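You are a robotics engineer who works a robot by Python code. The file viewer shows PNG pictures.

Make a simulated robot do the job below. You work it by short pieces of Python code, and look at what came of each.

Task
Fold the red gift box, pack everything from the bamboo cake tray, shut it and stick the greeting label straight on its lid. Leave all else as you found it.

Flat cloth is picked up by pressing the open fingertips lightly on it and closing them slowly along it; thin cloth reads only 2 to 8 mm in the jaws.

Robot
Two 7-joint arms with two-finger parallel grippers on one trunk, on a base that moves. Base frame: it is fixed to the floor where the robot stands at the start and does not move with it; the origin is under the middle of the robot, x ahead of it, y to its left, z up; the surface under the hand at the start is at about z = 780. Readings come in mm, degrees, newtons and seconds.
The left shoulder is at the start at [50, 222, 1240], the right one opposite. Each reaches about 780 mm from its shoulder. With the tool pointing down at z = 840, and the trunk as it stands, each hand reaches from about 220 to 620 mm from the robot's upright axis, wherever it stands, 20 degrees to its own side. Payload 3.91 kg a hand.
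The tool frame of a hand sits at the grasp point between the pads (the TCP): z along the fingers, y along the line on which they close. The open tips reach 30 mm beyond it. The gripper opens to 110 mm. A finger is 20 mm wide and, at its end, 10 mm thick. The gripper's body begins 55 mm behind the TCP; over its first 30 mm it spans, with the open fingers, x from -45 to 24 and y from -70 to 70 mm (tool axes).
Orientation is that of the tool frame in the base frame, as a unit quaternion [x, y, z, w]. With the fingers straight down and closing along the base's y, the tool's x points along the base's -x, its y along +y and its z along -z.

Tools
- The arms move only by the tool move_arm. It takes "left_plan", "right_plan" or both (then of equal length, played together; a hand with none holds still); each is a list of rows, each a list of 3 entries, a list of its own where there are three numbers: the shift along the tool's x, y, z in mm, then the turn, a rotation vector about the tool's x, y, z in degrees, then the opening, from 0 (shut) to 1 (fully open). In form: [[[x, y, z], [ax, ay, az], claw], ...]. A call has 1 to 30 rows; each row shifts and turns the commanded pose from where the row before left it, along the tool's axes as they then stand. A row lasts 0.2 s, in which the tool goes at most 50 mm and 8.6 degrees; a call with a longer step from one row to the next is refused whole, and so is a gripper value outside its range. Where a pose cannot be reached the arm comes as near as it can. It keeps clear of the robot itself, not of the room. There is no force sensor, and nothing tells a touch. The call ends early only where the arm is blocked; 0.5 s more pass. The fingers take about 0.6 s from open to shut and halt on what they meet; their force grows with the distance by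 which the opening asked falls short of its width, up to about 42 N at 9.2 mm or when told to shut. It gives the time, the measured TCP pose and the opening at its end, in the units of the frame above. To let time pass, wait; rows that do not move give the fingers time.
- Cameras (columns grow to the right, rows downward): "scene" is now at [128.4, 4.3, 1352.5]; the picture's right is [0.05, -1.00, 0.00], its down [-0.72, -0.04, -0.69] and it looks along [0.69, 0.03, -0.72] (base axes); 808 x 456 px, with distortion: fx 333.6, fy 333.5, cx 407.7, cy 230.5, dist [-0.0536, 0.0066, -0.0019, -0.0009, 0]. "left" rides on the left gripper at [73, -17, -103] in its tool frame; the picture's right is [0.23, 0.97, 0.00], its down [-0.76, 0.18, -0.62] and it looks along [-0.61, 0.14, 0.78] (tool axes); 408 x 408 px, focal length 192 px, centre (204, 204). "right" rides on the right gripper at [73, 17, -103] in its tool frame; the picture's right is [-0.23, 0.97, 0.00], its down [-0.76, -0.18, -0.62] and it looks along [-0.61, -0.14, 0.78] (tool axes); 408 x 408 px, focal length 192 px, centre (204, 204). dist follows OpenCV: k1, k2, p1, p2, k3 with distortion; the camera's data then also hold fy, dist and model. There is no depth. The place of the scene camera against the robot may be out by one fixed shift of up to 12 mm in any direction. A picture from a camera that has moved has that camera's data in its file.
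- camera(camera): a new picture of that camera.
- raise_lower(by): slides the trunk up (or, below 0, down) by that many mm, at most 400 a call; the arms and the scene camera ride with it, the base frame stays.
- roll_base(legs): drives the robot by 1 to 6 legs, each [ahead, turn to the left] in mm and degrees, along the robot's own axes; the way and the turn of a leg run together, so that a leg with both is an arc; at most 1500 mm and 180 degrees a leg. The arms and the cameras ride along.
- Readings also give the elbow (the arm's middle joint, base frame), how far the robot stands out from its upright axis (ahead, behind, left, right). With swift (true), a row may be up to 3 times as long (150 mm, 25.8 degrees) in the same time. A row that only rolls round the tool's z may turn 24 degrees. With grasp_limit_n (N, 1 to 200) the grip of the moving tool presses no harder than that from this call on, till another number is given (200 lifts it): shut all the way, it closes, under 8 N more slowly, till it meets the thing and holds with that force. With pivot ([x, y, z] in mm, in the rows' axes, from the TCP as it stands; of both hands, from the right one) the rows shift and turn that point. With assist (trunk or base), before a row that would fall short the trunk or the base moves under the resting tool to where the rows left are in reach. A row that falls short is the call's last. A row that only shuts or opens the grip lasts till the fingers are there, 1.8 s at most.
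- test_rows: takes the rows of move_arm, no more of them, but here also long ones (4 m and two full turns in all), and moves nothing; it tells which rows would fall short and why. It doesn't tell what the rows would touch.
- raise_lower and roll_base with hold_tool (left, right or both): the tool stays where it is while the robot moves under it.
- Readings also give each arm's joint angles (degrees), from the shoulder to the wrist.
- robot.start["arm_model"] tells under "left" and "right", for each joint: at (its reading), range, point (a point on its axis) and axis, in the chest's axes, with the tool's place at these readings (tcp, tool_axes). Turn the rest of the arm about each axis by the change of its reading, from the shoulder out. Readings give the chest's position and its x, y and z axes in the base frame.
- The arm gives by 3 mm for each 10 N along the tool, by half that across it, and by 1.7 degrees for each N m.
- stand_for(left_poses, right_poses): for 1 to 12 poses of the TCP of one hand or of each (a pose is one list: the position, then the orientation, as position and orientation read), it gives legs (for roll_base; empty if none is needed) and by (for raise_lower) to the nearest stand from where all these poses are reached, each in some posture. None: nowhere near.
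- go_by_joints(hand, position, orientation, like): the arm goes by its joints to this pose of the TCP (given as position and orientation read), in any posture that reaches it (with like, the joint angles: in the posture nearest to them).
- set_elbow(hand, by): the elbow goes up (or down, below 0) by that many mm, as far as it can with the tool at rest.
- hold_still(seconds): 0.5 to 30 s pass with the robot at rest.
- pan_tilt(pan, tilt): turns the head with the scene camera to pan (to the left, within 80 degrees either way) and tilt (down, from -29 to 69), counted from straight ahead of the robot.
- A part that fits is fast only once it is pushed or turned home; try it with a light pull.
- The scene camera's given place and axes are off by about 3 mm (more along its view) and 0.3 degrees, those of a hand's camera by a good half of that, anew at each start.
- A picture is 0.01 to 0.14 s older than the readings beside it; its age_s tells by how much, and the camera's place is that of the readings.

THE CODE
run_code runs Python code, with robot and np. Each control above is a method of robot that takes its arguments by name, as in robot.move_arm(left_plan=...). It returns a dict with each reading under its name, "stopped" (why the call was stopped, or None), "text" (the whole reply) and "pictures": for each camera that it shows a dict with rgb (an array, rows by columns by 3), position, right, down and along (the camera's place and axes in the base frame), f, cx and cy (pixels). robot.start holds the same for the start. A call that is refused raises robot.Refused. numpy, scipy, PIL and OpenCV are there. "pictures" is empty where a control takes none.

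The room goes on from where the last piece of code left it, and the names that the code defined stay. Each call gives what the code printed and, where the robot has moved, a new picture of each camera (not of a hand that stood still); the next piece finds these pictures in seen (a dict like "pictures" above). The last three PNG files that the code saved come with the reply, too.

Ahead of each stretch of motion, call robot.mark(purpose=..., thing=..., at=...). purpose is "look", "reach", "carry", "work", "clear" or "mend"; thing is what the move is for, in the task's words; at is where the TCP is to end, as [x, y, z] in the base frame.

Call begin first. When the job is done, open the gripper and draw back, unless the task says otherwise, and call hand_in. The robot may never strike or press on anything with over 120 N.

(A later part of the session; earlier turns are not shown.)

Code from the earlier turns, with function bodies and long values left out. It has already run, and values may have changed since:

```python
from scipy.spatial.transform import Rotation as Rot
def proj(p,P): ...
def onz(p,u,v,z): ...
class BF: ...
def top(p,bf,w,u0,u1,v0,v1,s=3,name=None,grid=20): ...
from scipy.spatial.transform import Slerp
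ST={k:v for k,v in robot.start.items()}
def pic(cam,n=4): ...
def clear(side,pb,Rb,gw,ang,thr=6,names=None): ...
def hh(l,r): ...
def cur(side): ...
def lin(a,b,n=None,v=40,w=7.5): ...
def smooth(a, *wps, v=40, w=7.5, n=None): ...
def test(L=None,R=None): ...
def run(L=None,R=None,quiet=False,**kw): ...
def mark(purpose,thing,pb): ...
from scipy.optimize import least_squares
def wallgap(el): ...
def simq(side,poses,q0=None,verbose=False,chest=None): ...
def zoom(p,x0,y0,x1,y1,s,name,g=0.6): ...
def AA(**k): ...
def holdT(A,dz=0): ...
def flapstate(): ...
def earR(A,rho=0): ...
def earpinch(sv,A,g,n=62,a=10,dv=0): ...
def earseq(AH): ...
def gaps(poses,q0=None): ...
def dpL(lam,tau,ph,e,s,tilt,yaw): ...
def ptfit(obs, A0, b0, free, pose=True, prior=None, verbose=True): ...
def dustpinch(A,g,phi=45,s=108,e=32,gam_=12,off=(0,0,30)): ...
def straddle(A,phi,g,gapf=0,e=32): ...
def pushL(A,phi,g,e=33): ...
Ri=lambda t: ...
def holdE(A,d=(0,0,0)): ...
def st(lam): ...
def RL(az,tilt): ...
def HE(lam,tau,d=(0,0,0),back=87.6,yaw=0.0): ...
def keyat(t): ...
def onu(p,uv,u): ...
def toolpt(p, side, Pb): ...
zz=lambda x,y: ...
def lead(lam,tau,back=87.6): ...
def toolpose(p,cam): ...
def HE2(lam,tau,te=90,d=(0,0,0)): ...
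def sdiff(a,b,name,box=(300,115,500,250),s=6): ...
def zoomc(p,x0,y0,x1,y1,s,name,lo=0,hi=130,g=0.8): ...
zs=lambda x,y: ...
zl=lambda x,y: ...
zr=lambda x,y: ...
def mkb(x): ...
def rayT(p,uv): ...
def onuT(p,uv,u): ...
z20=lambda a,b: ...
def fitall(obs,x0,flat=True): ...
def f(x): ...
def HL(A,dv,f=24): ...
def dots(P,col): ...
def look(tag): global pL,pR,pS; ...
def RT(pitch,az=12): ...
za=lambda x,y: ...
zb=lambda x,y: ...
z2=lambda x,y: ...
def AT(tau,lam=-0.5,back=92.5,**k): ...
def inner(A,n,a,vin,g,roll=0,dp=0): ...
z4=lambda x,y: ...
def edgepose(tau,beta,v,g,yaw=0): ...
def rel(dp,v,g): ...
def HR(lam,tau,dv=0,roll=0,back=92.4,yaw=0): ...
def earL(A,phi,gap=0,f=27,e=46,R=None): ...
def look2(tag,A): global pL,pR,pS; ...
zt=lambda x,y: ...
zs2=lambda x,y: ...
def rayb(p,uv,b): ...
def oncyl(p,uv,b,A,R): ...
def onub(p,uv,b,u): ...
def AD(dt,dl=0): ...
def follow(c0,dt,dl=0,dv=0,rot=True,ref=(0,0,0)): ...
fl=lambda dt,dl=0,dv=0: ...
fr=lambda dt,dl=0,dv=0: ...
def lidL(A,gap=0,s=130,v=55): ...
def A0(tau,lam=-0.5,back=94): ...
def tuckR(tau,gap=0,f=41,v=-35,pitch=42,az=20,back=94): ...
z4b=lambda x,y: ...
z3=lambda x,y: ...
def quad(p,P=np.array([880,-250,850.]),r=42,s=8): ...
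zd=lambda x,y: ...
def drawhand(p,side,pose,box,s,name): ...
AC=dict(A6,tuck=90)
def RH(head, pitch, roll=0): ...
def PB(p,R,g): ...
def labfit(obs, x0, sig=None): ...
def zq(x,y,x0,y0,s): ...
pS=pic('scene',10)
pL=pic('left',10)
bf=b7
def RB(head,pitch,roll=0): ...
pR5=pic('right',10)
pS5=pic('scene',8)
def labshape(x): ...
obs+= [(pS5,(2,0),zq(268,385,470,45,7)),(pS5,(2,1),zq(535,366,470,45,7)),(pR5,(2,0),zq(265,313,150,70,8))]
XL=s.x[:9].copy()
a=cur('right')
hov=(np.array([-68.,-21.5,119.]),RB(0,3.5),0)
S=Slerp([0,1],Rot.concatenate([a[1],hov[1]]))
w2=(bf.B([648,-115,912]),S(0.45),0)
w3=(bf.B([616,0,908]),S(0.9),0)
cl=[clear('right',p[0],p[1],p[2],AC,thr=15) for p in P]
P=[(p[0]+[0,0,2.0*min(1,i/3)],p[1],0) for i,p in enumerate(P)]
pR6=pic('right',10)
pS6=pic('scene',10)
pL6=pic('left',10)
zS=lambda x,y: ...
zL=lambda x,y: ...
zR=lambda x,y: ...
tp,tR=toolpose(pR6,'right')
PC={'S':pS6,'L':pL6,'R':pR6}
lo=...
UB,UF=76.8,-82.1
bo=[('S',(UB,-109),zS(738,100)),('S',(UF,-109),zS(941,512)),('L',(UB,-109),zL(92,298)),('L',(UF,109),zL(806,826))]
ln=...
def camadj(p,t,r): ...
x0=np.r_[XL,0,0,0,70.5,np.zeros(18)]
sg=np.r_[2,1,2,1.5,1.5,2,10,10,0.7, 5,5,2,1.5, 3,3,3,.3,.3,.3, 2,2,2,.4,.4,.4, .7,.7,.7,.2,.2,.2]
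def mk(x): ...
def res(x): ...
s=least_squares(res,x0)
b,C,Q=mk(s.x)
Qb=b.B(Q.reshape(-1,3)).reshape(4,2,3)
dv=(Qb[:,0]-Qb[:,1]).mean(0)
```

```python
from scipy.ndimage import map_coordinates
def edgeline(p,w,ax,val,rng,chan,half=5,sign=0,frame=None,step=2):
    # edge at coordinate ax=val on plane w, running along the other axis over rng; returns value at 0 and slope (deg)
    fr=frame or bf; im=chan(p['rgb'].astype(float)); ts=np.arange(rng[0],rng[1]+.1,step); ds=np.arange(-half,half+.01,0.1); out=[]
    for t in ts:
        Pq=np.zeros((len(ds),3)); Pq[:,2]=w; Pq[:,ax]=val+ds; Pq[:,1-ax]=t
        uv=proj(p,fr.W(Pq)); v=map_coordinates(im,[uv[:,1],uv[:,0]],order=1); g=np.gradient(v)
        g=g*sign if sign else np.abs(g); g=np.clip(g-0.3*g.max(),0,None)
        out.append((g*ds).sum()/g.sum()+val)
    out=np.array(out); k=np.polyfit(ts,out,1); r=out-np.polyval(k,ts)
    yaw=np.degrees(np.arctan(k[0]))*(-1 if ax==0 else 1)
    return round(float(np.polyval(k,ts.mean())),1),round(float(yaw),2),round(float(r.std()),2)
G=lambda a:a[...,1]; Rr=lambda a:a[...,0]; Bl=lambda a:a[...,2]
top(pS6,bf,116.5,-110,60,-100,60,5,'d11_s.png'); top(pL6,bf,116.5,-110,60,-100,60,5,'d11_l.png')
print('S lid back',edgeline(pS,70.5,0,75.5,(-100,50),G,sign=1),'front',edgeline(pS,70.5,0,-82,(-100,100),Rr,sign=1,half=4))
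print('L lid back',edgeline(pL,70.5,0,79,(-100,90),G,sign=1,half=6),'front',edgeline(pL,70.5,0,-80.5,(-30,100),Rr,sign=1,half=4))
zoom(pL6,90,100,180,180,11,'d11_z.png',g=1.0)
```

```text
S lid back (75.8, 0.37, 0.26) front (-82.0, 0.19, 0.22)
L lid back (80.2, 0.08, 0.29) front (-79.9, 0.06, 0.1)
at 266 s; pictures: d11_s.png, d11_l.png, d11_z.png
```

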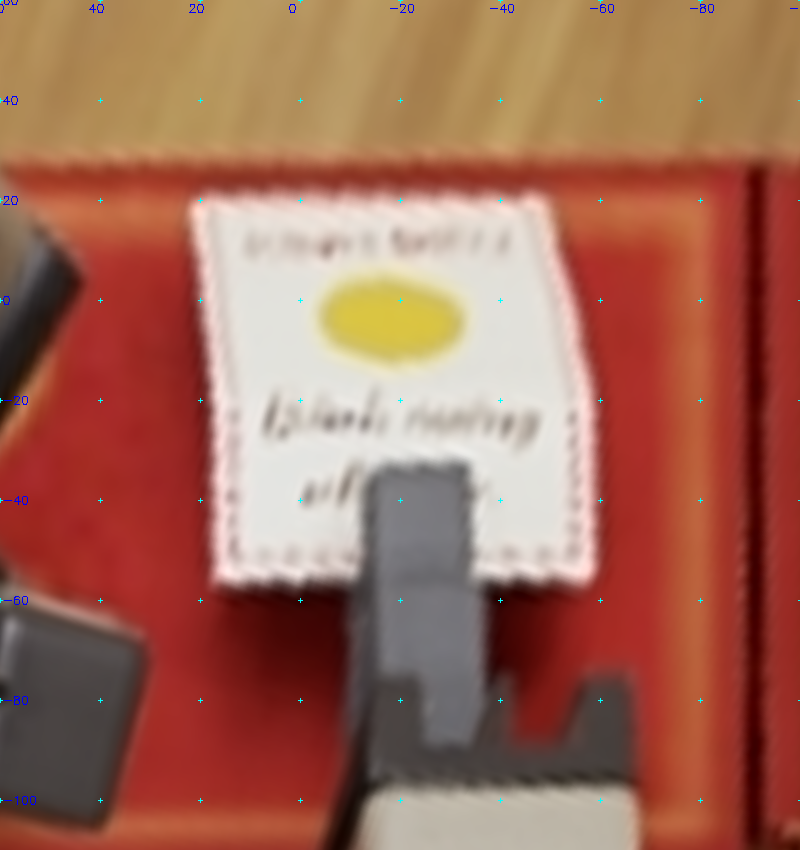

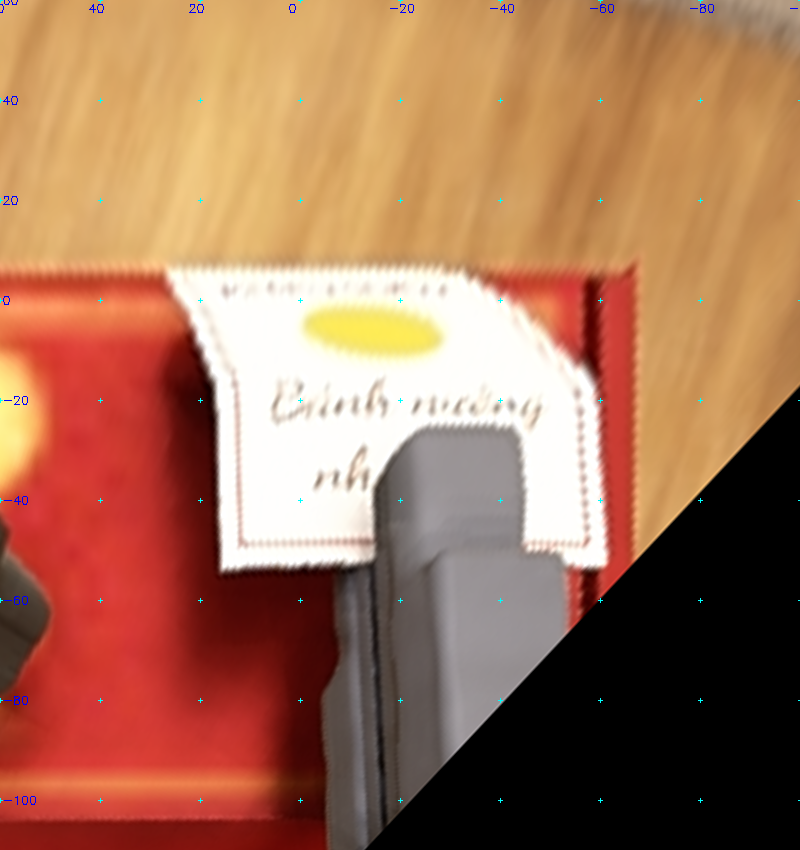

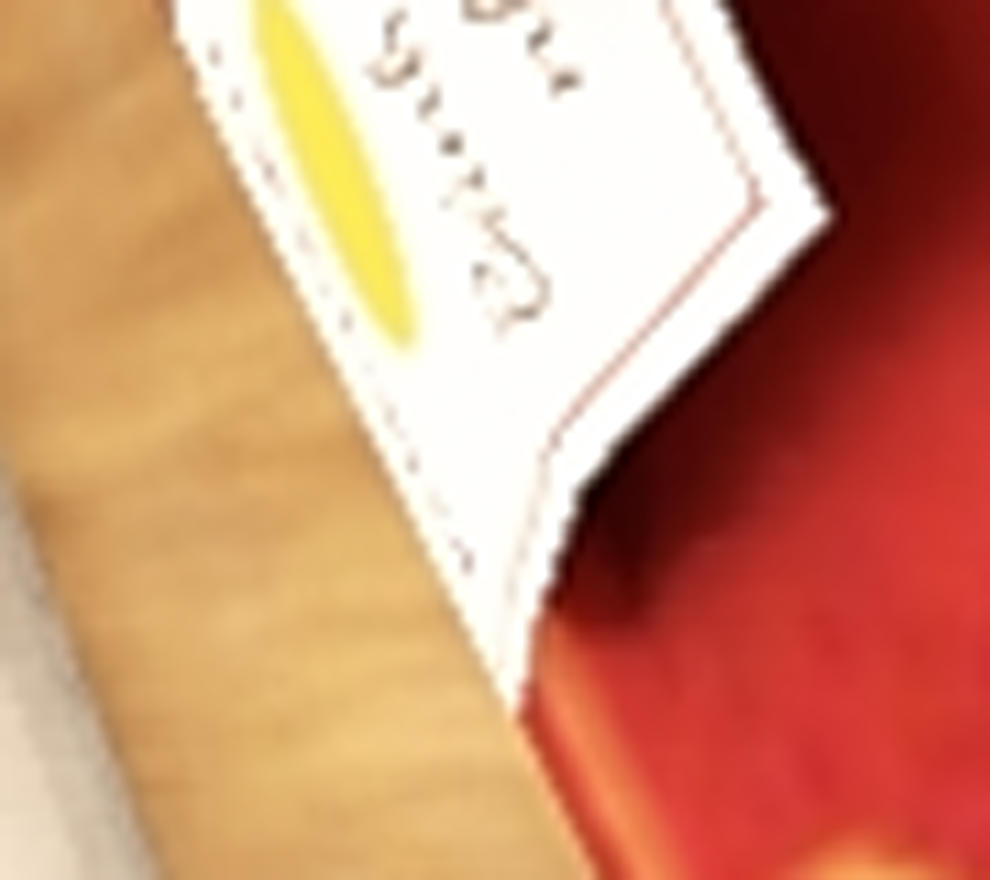

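```python
print(ST['left_joint angles'])
RPr=RT(78,0)
aL=cur('left'); aR=cur('right')
print(np.degrees((aL[1].inv()*RPr).magnitude()))
def tipat(u,v,w,R=RPr,g=24): return (np.array([u,v,w])-R.apply([8,0,30]),R,g)
ready=tipat(39,-22.5,77)
SL=Slerp([0,1],Rot.concatenate([aL[1],RPr]))
PL=smooth(aL,(np.array([0,68,136.]),SL(0.45),14),(np.array([38,15,128.]),SL(0.92),24),(ready[0]+[0,2,8],RPr,24),v=22,w=6.5)+[(ready[0]+[0,0,2],RPr,24),ready]
lay=(np.array([-71.,-21.2,93.]),RB(0,12),0)
td=(np.array([-66.,-21.2,108.]),RB(0,4),0)
PR=lin(aR,td,3)+lin(td,lay,5)
PR=PR+[lay]*(len(PL)-len(PR))
print(len(PL),[hh(l,r)[0] for l,r in zip(PL,PR)],hh(PL[-1],PR[-1]))
for l in PL: print(l[0].round(),clear('left',l[0],l[1],l[2],AC,thr=10))
print(clear('right',lay[0],lay[1],0,AC,thr=10))
simq('left',PL); simq('right',PR); t=test(PL,PR)
```

```text
[4.9, 4.0, -17.1, 113.7, 12.4, -78.8, 80.2]
53.91497680253281
12 [38.1, 45.6, 52.5, 52.3, 51.2, 49.3, 48.1, 47.2, 44.5, 41.0, 38.2, 37.4] (37.4, 'cam', 'body')
[-47.  74. 130.] []
[-29.  72. 133.] []
[-13.  70. 135.] []
[  0.  68. 136.] []
[ 12.  62. 135.] []
[ 23.  50. 134.] []
[ 32.  34. 131.] []
[ 38.  18. 129.] []
[ 40.   0. 124.] []
[ 41. -20. 116.] []
[ 41. -22. 110.] [('lid', 'f+1', 8.1), ('lid', 'f-1', 8.1)]
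[ 41. -22. 108.] [('lid', 'f+1', 6.1), ('lid', 'f-1', 6.1)]
[('lid', 'f-1', 6.4), ('lid', 'F-1', 7.6), ('tuck', 'F-1', 8.8)]
left wallgap  maxerr 0.1 qmin [ 11.  -9. -37.  45.  15. -94.  50.] qmax [ 53.   7. -18. 109.  18. -84.  77.] end [ 53.  -9. -37.  45.  15. -86.  50.]
right wallgap [159, 160, 160, 161, 161, 158, 154, 150, 150, 150, 150, 150] maxerr 0.0 qmin [  2.   6. -43.  88.  97.  21. -21.] qmax [  4.   8. -40.  91. 122.  26.   0.] end [  4.   8. -43.  91. 122.  26. -21.]
test 12 rows: every row is in reach
at 266 s; pictures: scene
```

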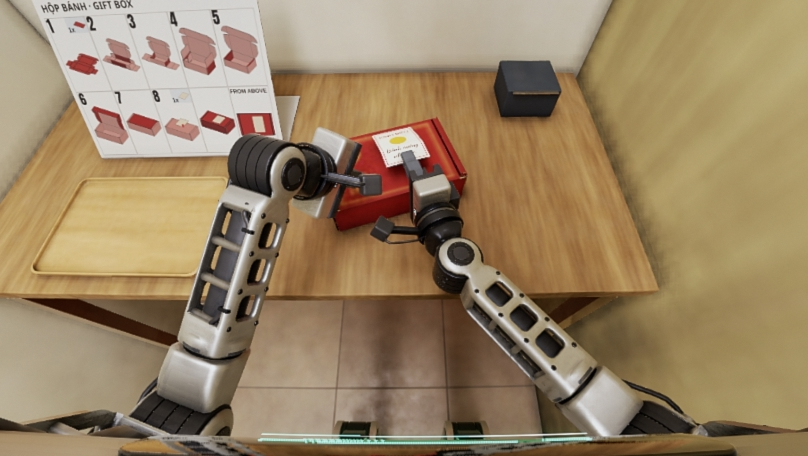

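```python
mark('carry','greeting label',lay[0])
run(PL,PR)
pR7=pic('right',8); pS7=pic('scene',8); pL7=pic('left',8)
zoomc(pR7,120,40,260,200,6,'d12_r.png',lo=0,hi=255,g=0.8)
zoom(pL7,60,0,350,260,3,'d12_l.png',g=1.0)
top(pL7,bf,71.5,-100,100,-130,100,4,'d12_t.png')
print(toolpose(pR7,'right')[0],toolpose(pL7,'left')[0])
```

```text
left meas [ 41.9 -22.9 110.4] err [ 1.3 -0.4  2.4] rot [-0.2 -0.8  0.5] w 24.1 q [ 53.  -9. -36.  45.  14. -86.  50.] elbow [ 438.  227. 1072.]
right meas [-70.3 -22.2  90.8] err [ 0.7 -1.  -2.2] rot [-0.2  0.2 -0. ] w 0.0 q [  4.   8. -43.  90. 122.  26. -21.] elbow [ 200. -166.  943.]
clock 268.9 chest [135.5, 88.5, 1236.9]
[-71.10776415 -20.7765861   90.7238226 ] [ 43.51464108 -24.51021615 109.13769607]
at 269 s; pictures: scene, right, left, d12_r.png, d12_l.png, d12_t.png
```

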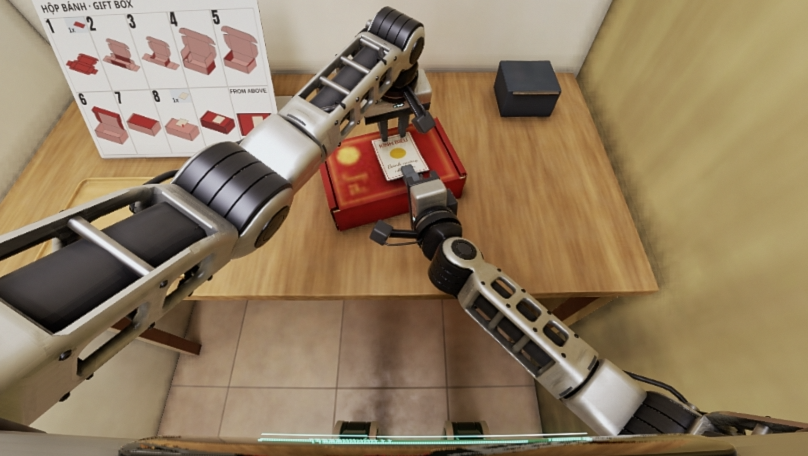

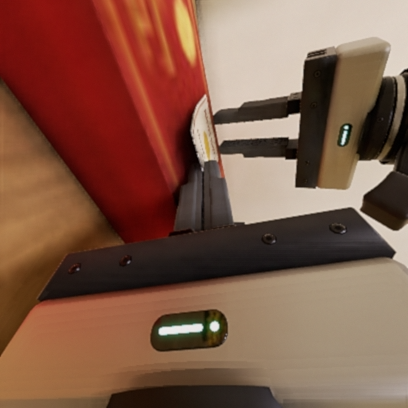

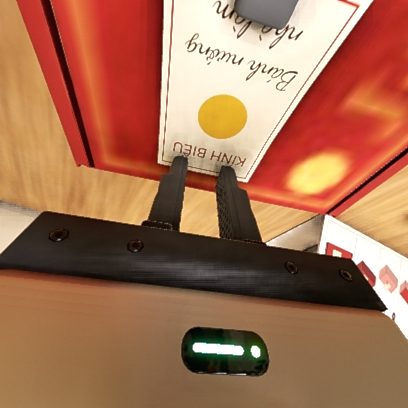

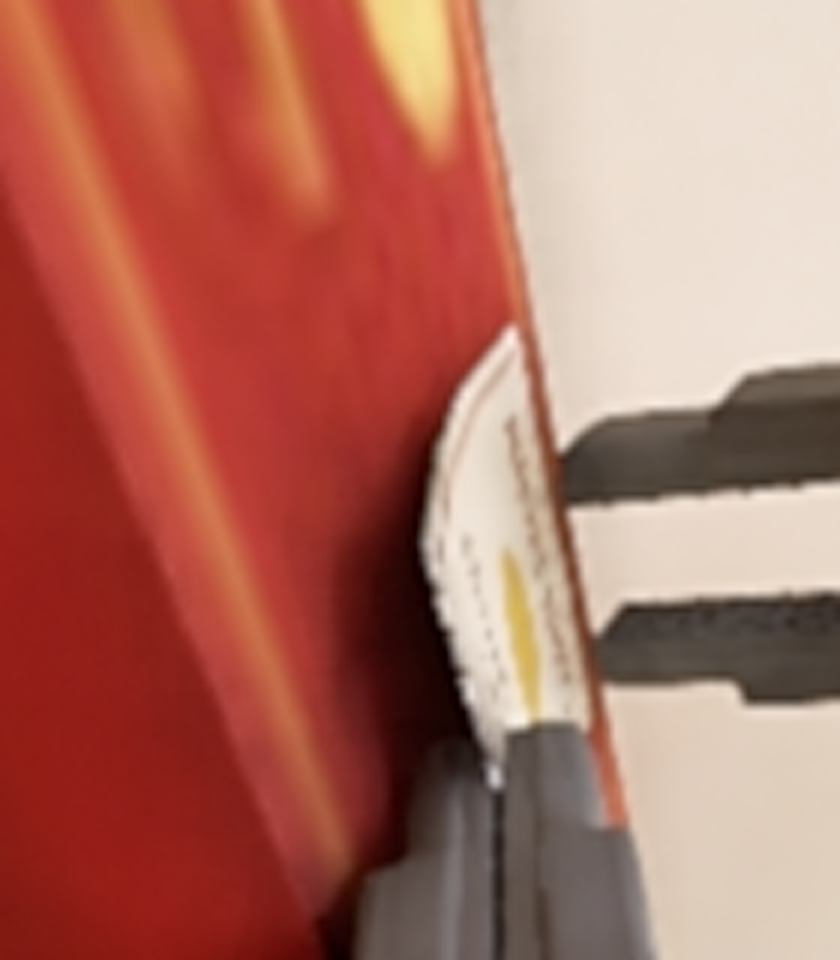

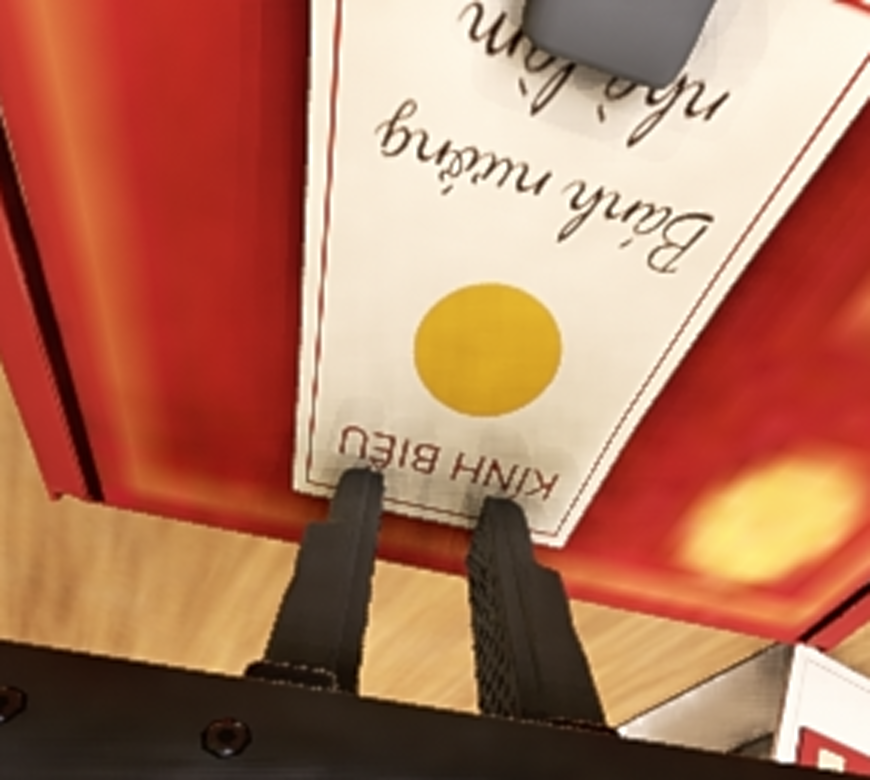

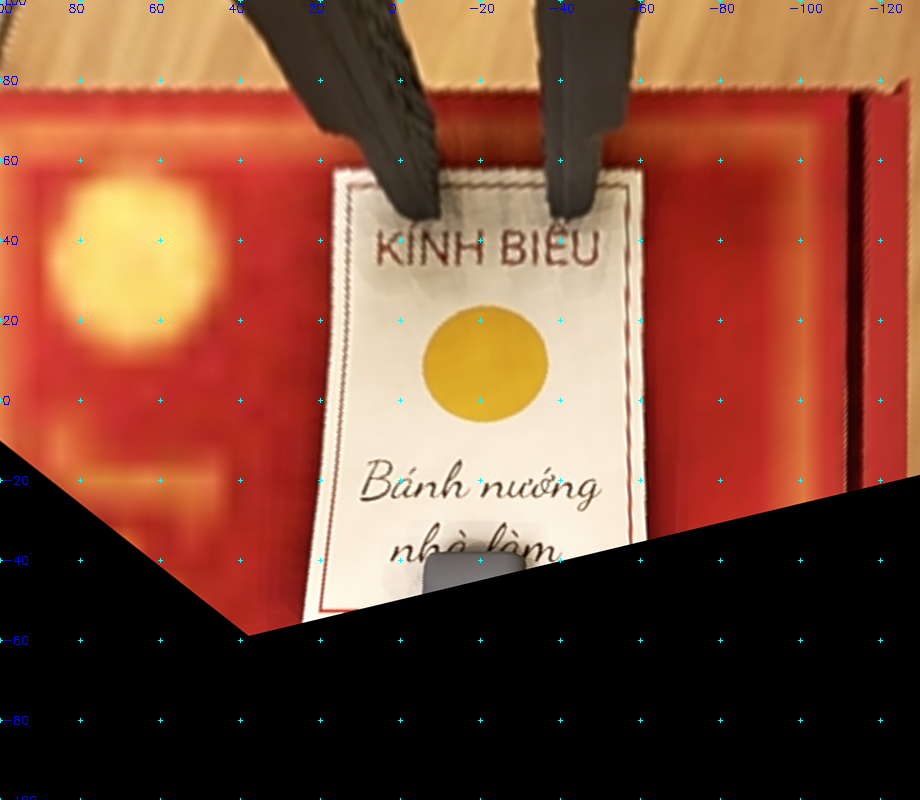

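```python
pr1=tipat(37,-22,67)
a=cur('left')
PL=[tipat(37.5,-22,73),tipat(37,-22,69.5),pr1,pr1,pr1]
mark('work','greeting label',pr1[0])
run(PL,None)
pR8=pic('right',8); pL8=pic('left',8); pS8=pic('scene',6)
zoomc(pR8,120,40,260,200,6,'d13_r.png',lo=0,hi=255,g=0.8)
top(pL8,bf,71.5,-100,100,-130,100,4,'d13_t.png')
zoom(pS8,315,95,480,240,6,'d13_s.png',g=1.0)
print(toolpose(pR8,'right')[0],toolpose(pL8,'left')[0],cur('left')[0])
```

```text
left meas [ 39.8 -22.2 103.9] err [ 1.2 -0.2  5.9] rot [ 0.  -1.   0.4] w 24.1 q [ 52.  -9. -36.  44.  13. -85.  50.] elbow [ 438.  230. 1070.]
right meas [-71.3 -22.   91.5] err [-0.3 -0.8 -1.5] rot [-0.2  0.2 -0.1] w 0.0 q [  4.   8. -43.  90. 122.  26. -21.] elbow [ 198. -170.  942.]
clock 270.0 chest [134.8, 87.1, 1237.6]
[-70.24067123 -20.77774946  91.18209042] [ 41.32751183 -22.81442223 103.8780413 ] [ 38.58783008 -22.          98.00772155]
at 270 s; pictures: scene, left, d13_r.png, d13_t.png, d13_s.png
```

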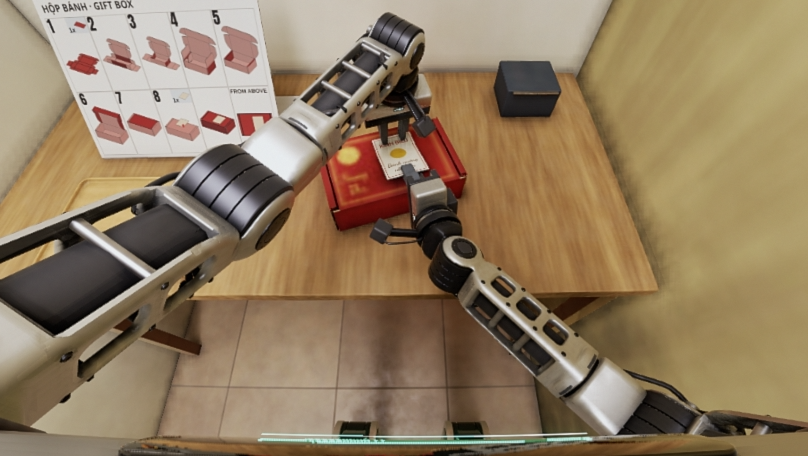

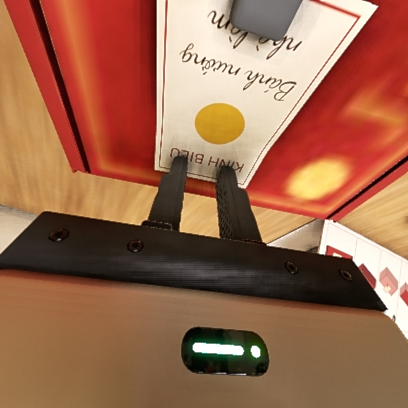

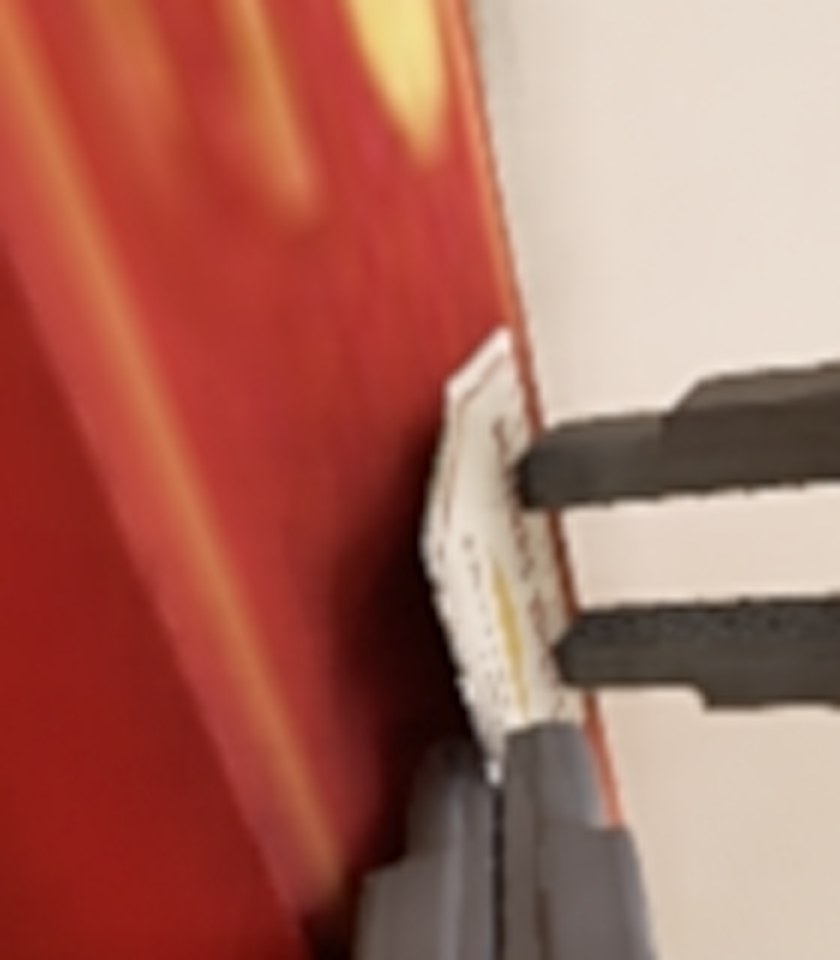

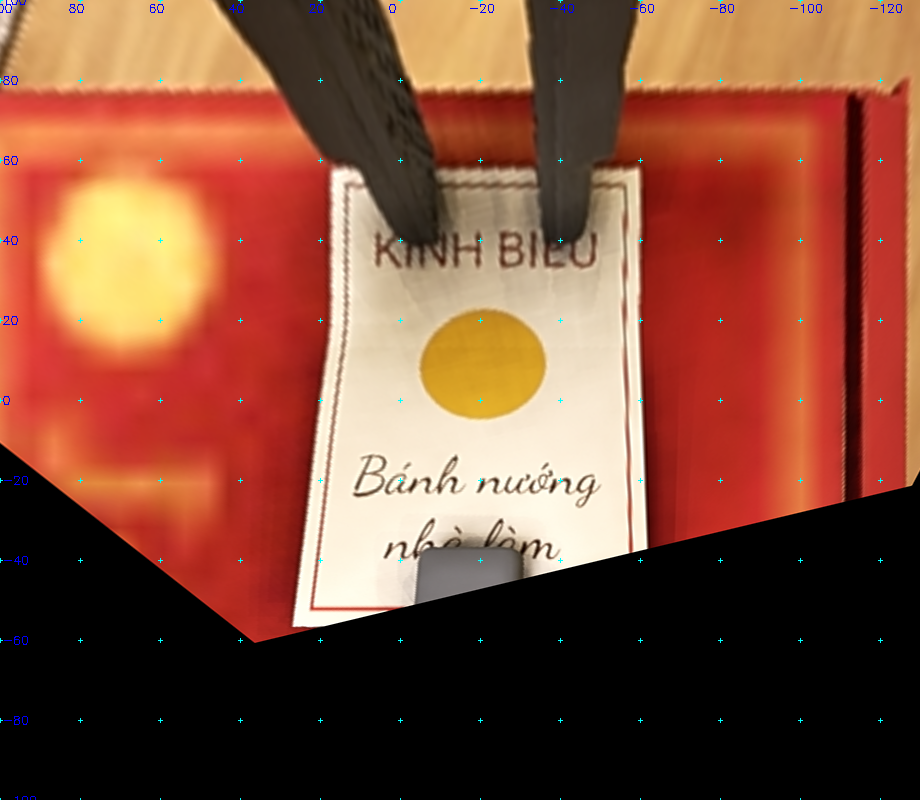

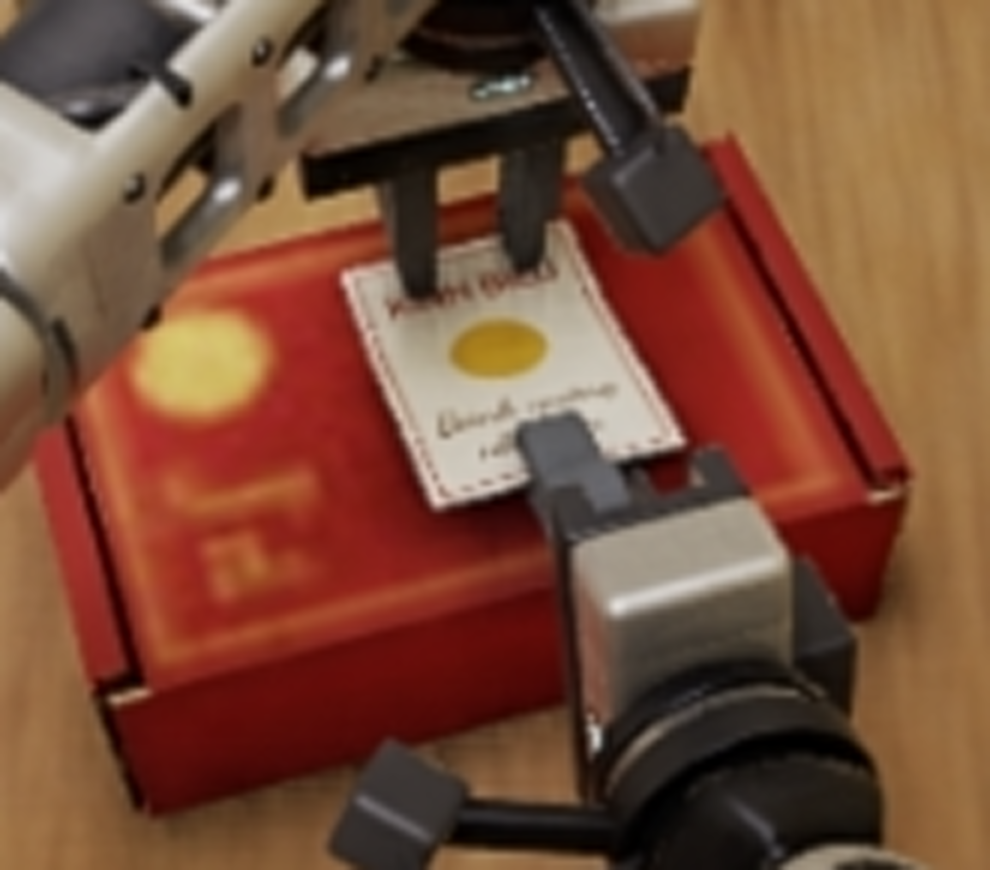

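```python
a=cur('right'); zt=a[1].apply([0,0,1]); yt=a[1].apply([0,1,0])
o1=(a[0]+yt*2.5,a[1],8)
o2=(o1[0]-zt*9+yt*1,a[1],8)
o3=(o2[0]-zt*14,a[1],8)
o4=(o3[0]-zt*22+[0,-5,2],a[1],8)
rest=(np.array([-165.,-135,125]),RB(-3,12),70)
PR=[o1,o1,o2,o3,o4]+smooth(o4,(np.array([-143.,-55,115]),RB(-1,12),25),rest,v=30)
for p in PR: print(p[0].round(1),round(p[2]),clear('right',p[0],p[1],p[2],AC,thr=10),hh(cur('left'),p))
print(hh(tipat(-41,-22,77),rest))
o=simq('right',PR); t=test(None,PR)
```

```text
[-70.5 -21.2  95.4] 8 [('front', 'F-1', 9.2), ('lid', 'f-1', 4.9), ('lid', 'F-1', 6.2), ('tuck', 'F-1', 7.3)] (31.9, 'cam', 'body')
[-70.5 -21.2  95.4] 8 [('front', 'F-1', 9.2), ('lid', 'f-1', 4.9), ('lid', 'F-1', 6.2), ('tuck', 'F-1', 7.3)] (31.9, 'cam', 'body')
[-79.1 -21.2  98.3] 8 [('lid', 'f-1', 7.7), ('lid', 'F-1', 9.2), ('tuck', 'F-1', 9.2)] (39.8, 'cam', 'body')
[-92.8 -21.2 101.2] 8 [] (45.9, 'cam', 'F+1')
[-114.3  -26.2  107.8] 8 [] (49.0, 'cam', 'f+1')
[-134.   -42.7  112.4] 18 [] (45.0, 'cam', 'f+1')
[-146.5  -62.   116.2] 30 [] (44.1, 'cam', 'f+1')
[-155.6  -83.8  119.6] 43 [] (47.4, 'cam', 'f+1')
[-162.4 -108.1  122.6] 57 [] (61.5, 'cam', 'f+1')
[-165. -135.  125.] 70 [] (81.8, 'cam', 'f+1')
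(65.6, 'cam', 'body')
right wallgap [149, 149, 143, 136, 121, 102, 84, 67, 49, 32] maxerr 0.0 qmin [-10.   8. -44.  91. 123.  27. -23.] qmax [  4.  31. -34. 114. 130.  30. -18.] end [-10.  31. -34. 114. 130.  27. -18.]
test 10 rows: every row is in reach
at 270 s; pictures: scene
```

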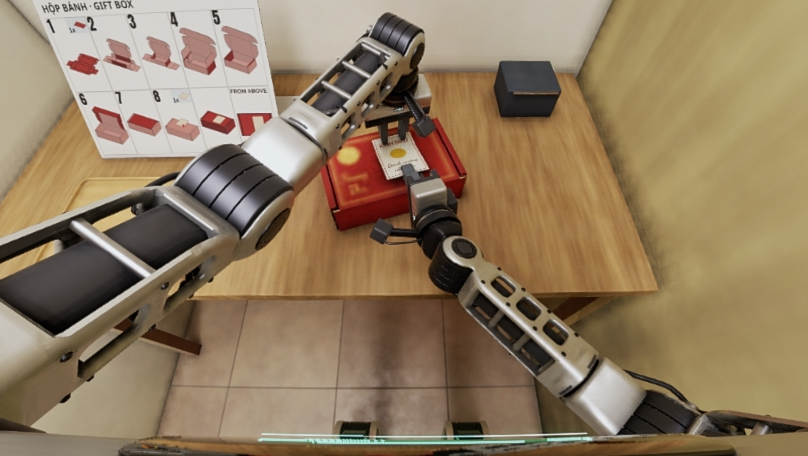

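```python
rest=(np.array([-172.,-85,122]),RB(-5,12),70)
PR=[o1,o1,o2,o3,o4]+smooth(o4,(np.array([-143.,-48,114]),RB(-2,12),28),rest,v=28)
print([hh(cur('left'),p)[0] for p in PR],hh(tipat(-41,-22,77),rest),hh(tipat(-41,-22,67),rest),[clear('right',p[0],p[1],p[2],AC,thr=10) for p in PR[3:]])
o=simq('right',PR); t=test(None,PR)
if 'every row' in t and min(wallgap(x[3]) for x in o)>50 and hh(tipat(-41,-22,67),rest)[0]>20:
    mark('clear','greeting label',rest[0])
    run(None,PR); print(wallgap(ST['right_elbow']))
    pR9=pic('right',8); pL9=pic('left',8); pS9=pic('scene',6)
    zoomc(pR9,80,0,280,200,5,'d14_r.png',lo=0,hi=255,g=0.8)
    top(pL9,bf,71.5,-100,100,-130,100,4,'d14_t.png')
    zoom(pS9,315,95,480,240,6,'d14_s.png',g=1.0)
```

```text
[31.9, 31.9, 39.8, 45.9, 49.0, 44.3, 43.9, 46.5, 56.1] (17.6, 'cam', 'F+1') (17.0, 'cam', 'F+1') [[], [], [], [], [], []]
right wallgap [149, 149, 143, 136, 121, 109, 97, 85, 72] maxerr 0.0 qmin [-13.   8. -44.  91. 122.  27. -23.] qmax [  4.  23. -38. 114. 124.  32. -20.] end [-13.  23. -38. 114. 122.  32. -20.]
test 9 rows: every row is in reach
at 270 s; pictures: scene
```

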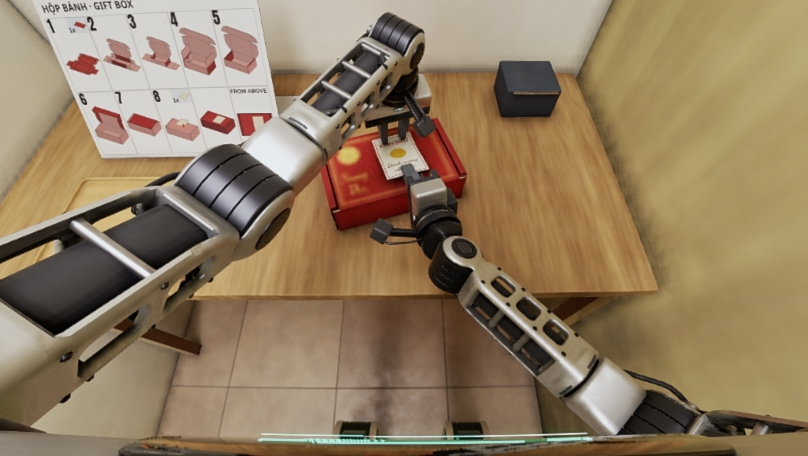

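```python
rest=(np.array([-178.,-100,118]),RB(-7,12),70)
PR=[o1,o1,o2,o3,o4]+smooth(o4,(np.array([-146.,-52,113]),RB(-2,12),28),rest,v=28)
print([hh(cur('left'),p)[0] for p in PR],hh(tipat(-41,-22,77),rest),hh(tipat(-41,-22,67),rest),[clear('right',p[0],p[1],p[2],AC,thr=10) for p in PR[3:]])
o=simq('right',PR); t=test(None,PR)
if 'every row' in t and min(wallgap(x[3]) for x in o)>50 and hh(tipat(-41,-22,67),rest)[0]>25:
    mark('clear','greeting label',rest[0])
    run(None,PR); print(wallgap(ST['right_elbow']))
    pR9=pic('right',8); pL9=pic('left',8); pS9=pic('scene',6)
    zoomc(pR9,130,0,330,200,5,'d14_r.png',lo=0,hi=255,g=0.8)
    top(pL9,bf,71.5,-100,100,-130,100,4,'d14_t.png')
    zoom(pS9,315,95,480,240,6,'d14_s.png',g=1.0)
```

```text
[31.9, 31.9, 39.8, 45.9, 49.0, 45.4, 47.5, 53.7, 69.2] (34.4, 'cam', 'F+1') (33.4, 'cam', 'f+1') [[], [], [], [], [], []]
right wallgap [149, 149, 143, 136, 121, 106, 92, 81, 69] maxerr 0.0 qmin [-15.   8. -44.  91. 120.  27. -23.] qmax [  4.  23. -36. 114. 124.  31. -17.] end [-15.  23. -36. 114. 120.  31. -17.]
test 9 rows: every row is in reach
left meas [ 39.8 -22.4 103.9] err [ 1.2 -0.4  5.9] rot [ 0.  -1.   0.4] w 24.2 q [ 52.  -9. -36.  44.  13. -85.  50.] elbow [ 440.  228. 1071.]
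right meas [-178.2 -100.6  116. ] err [-0.2 -0.6 -2. ] rot [-0.2  0.1 -0. ] w 69.8 q [-14.  24. -36. 114. 120.  32. -17.] elbow [ 108. -243.  965.]
clock 273.0 chest [134.7, 87.1, 1237.5]
68.07014600000002
at 273 s; pictures: scene, right, d14_r.png, d14_t.png, d14_s.png
```

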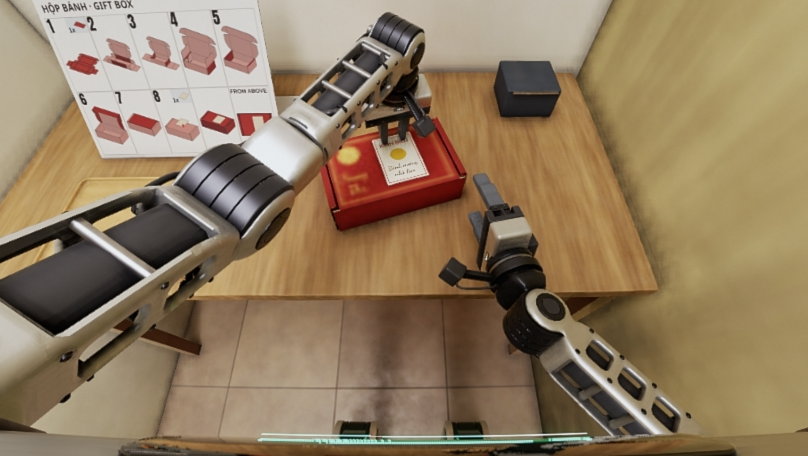

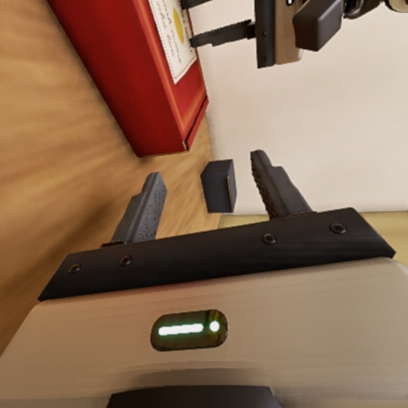

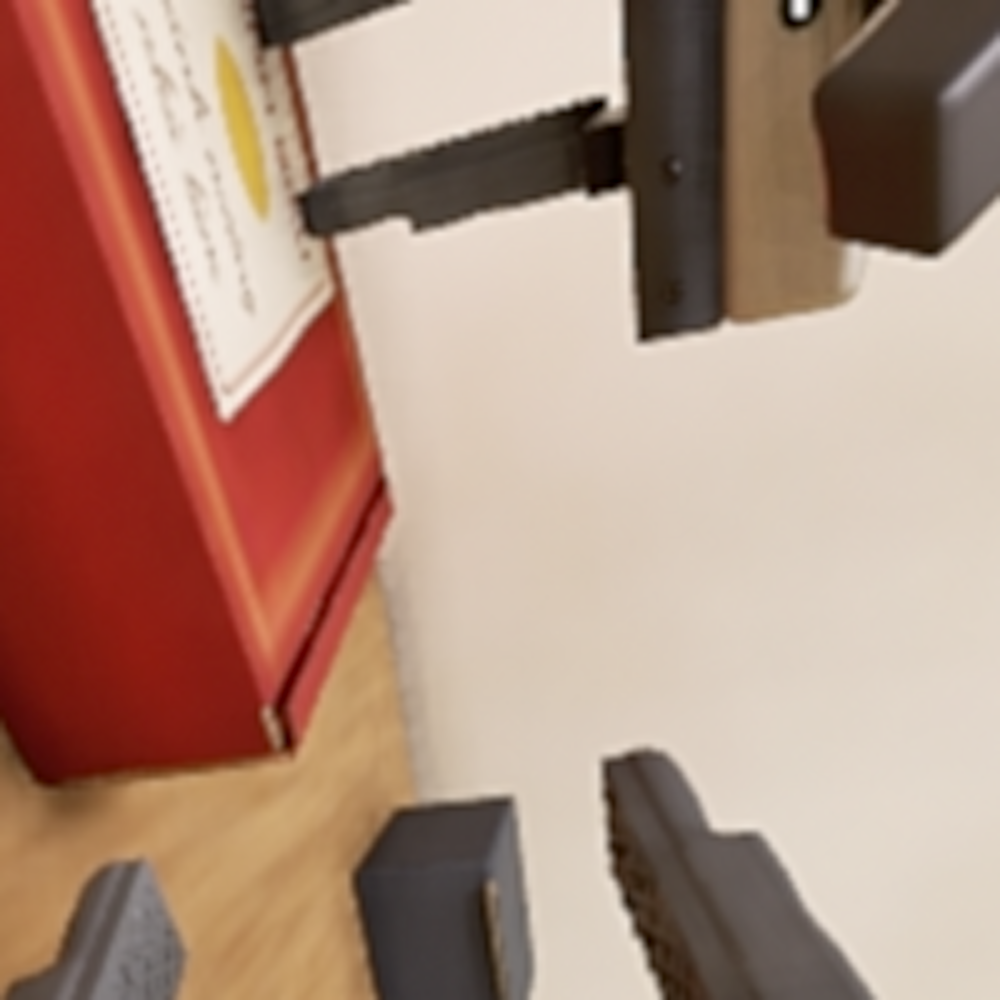

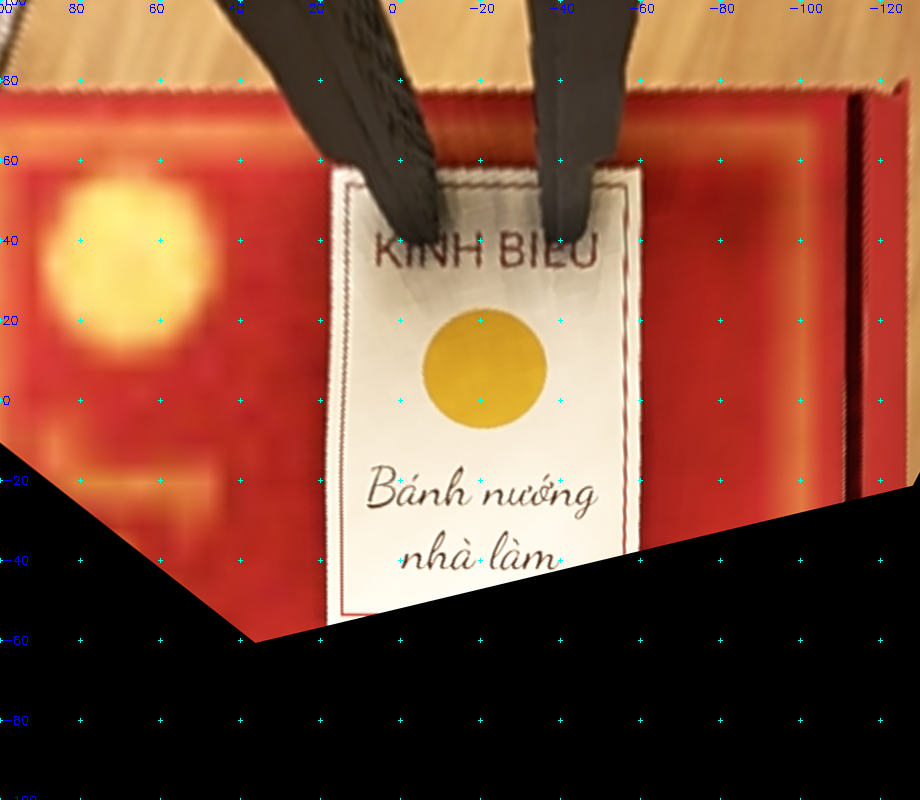

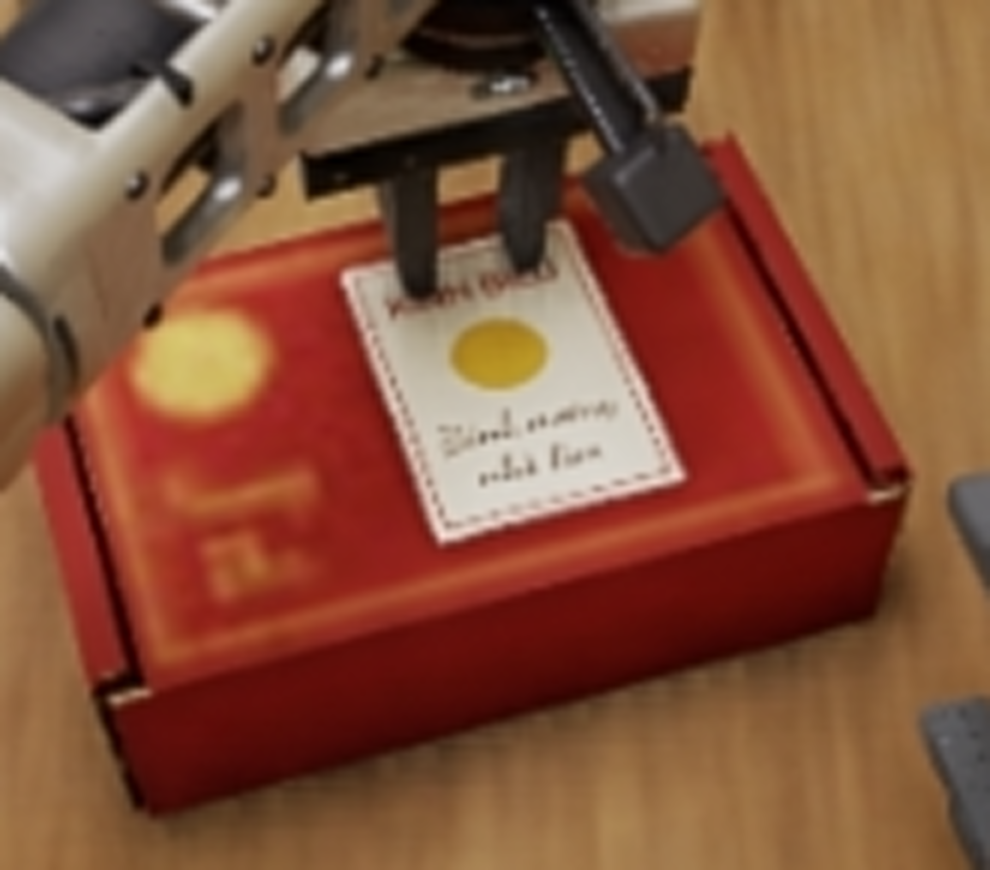

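```python
def dab(u0,u1,v=-21.5,w=67):
    return [tipat(u0,v,75),tipat(u0*0.75+u1*0.25,v,81),tipat(u0*0.25+u1*0.75,v,81),tipat(u1,v,77),tipat(u1,v,71),tipat(u1,v,w),tipat(u1,v,w),tipat(u1,v,w)]
PL=dab(37,-2)
t=test(PL+dab(-2,-41),None)
if 'every row' in t:
    mark('work','greeting label',PL[-1][0])
    run(PL,None)
    pRa=pic('right',8)
    zoomc(pRa,135,0,215,100,10,'d15_r.png',lo=0,hi=255,g=0.9)
    zoomc(pR9,135,0,215,100,10,'d15_r0.png',lo=0,hi=255,g=0.9)
```

```text
test 16 rows: every row is in reach
left meas [  1.6 -23.9 104.8] err [ 2.  -2.4  6.8] rot [-0.2 -1.1  0.5] w 24.2 q [ 46.  -7. -40.  59.  13. -91.  55.] elbow [ 421.  242. 1041.]
right meas [-178.4 -100.6  115.9] err [-0.4 -0.6 -2.1] rot [-0.3  0.2  0. ] w 69.8 q [-15.  23. -36. 114. 120.  31. -18.] elbow [ 105. -239.  961.]
clock 274.7 chest [134.8, 87.0, 1237.2]
at 275 s; pictures: scene, left, d15_r.png, d15_r0.png
```

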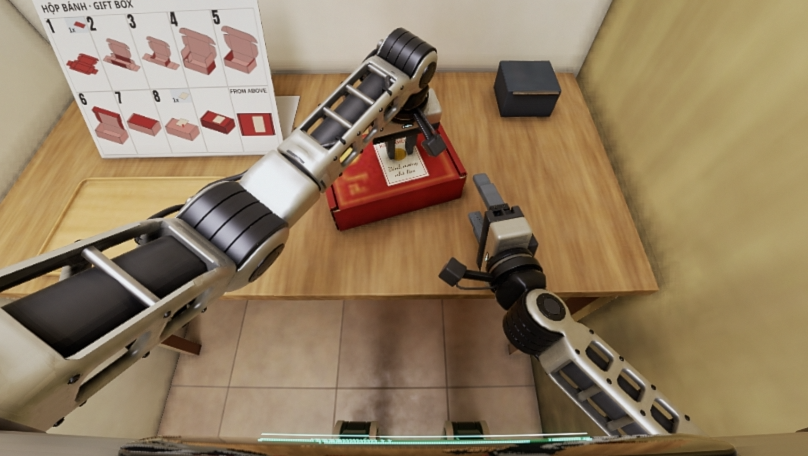

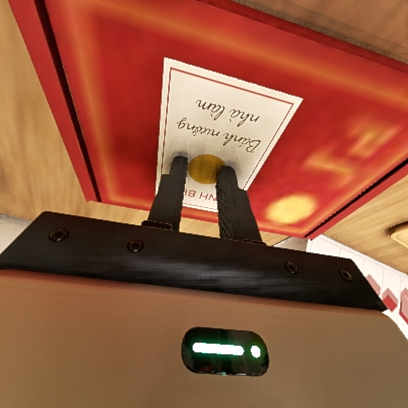

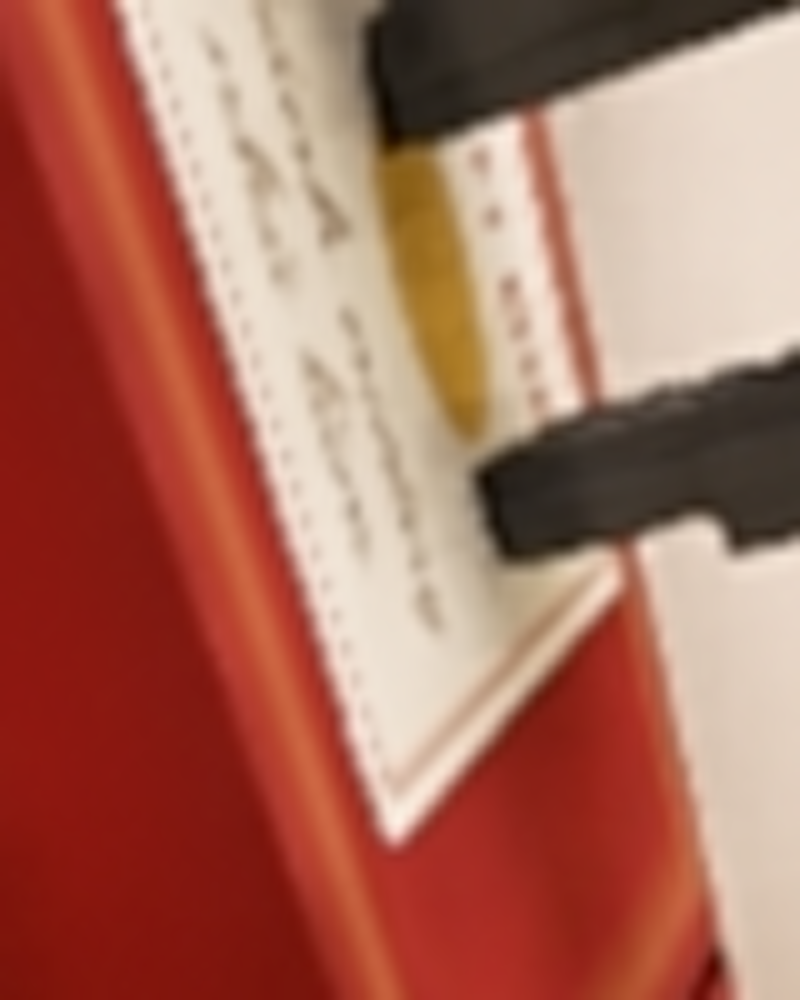

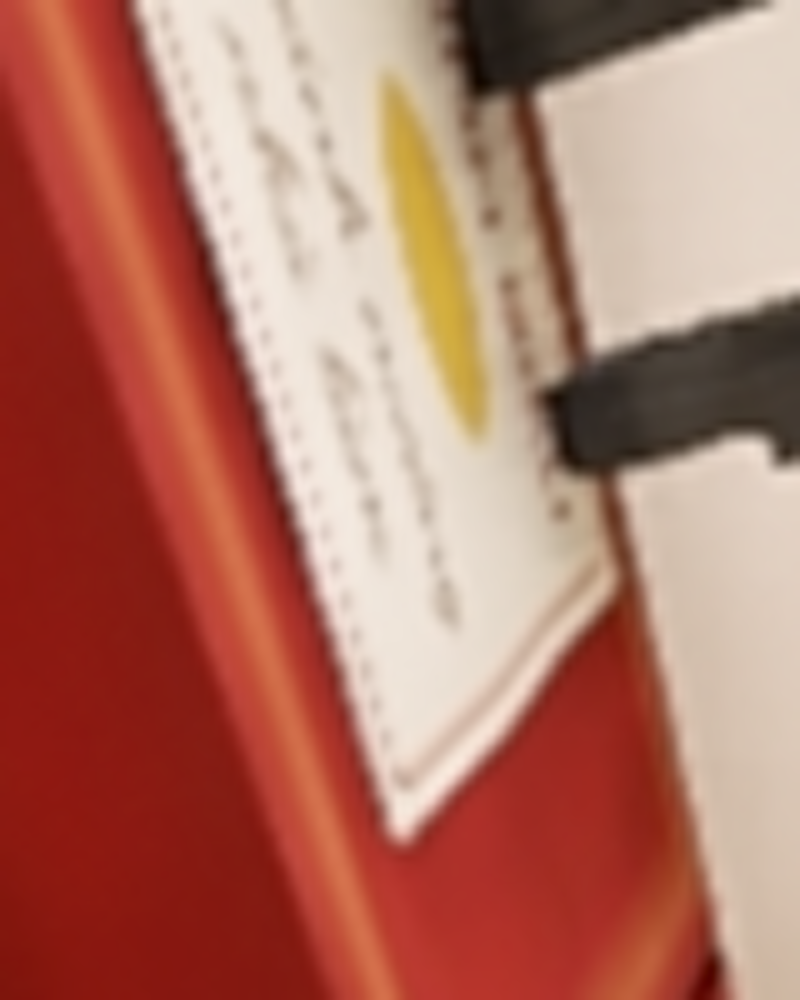

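```python
PL=dab(-2,-43,v=-20.5,w=67.5)
mark('work','greeting label',PL[-1][0])
run(PL,None)
pRb=pic('right',8); pLb=pic('left',8); pSb=pic('scene',6)
zoomc(pRb,100,0,260,170,6,'d16_r.png',lo=0,hi=255,g=0.9)
top(pLb,bf,71.5,-110,100,-135,135,4,'d16_t.png')
```

```text
left meas [-39.8 -23.  103.4] err [ 1.6 -2.5  4.9] rot [-0.1 -1.   0.5] w 24.3 q [ 39.  -5. -42.  70.  11. -97.  59.] elbow [ 400.  246. 1018.]
right meas [-178.3 -100.6  115.9] err [-0.3 -0.6 -2.1] rot [-0.3  0.2  0. ] w 69.8 q [-15.  23. -36. 114. 120.  31. -18.] elbow [ 105. -239.  961.]
clock 276.4 chest [134.9, 87.1, 1237.2]
at 276 s; pictures: scene, left, d16_r.png, d16_t.png
```

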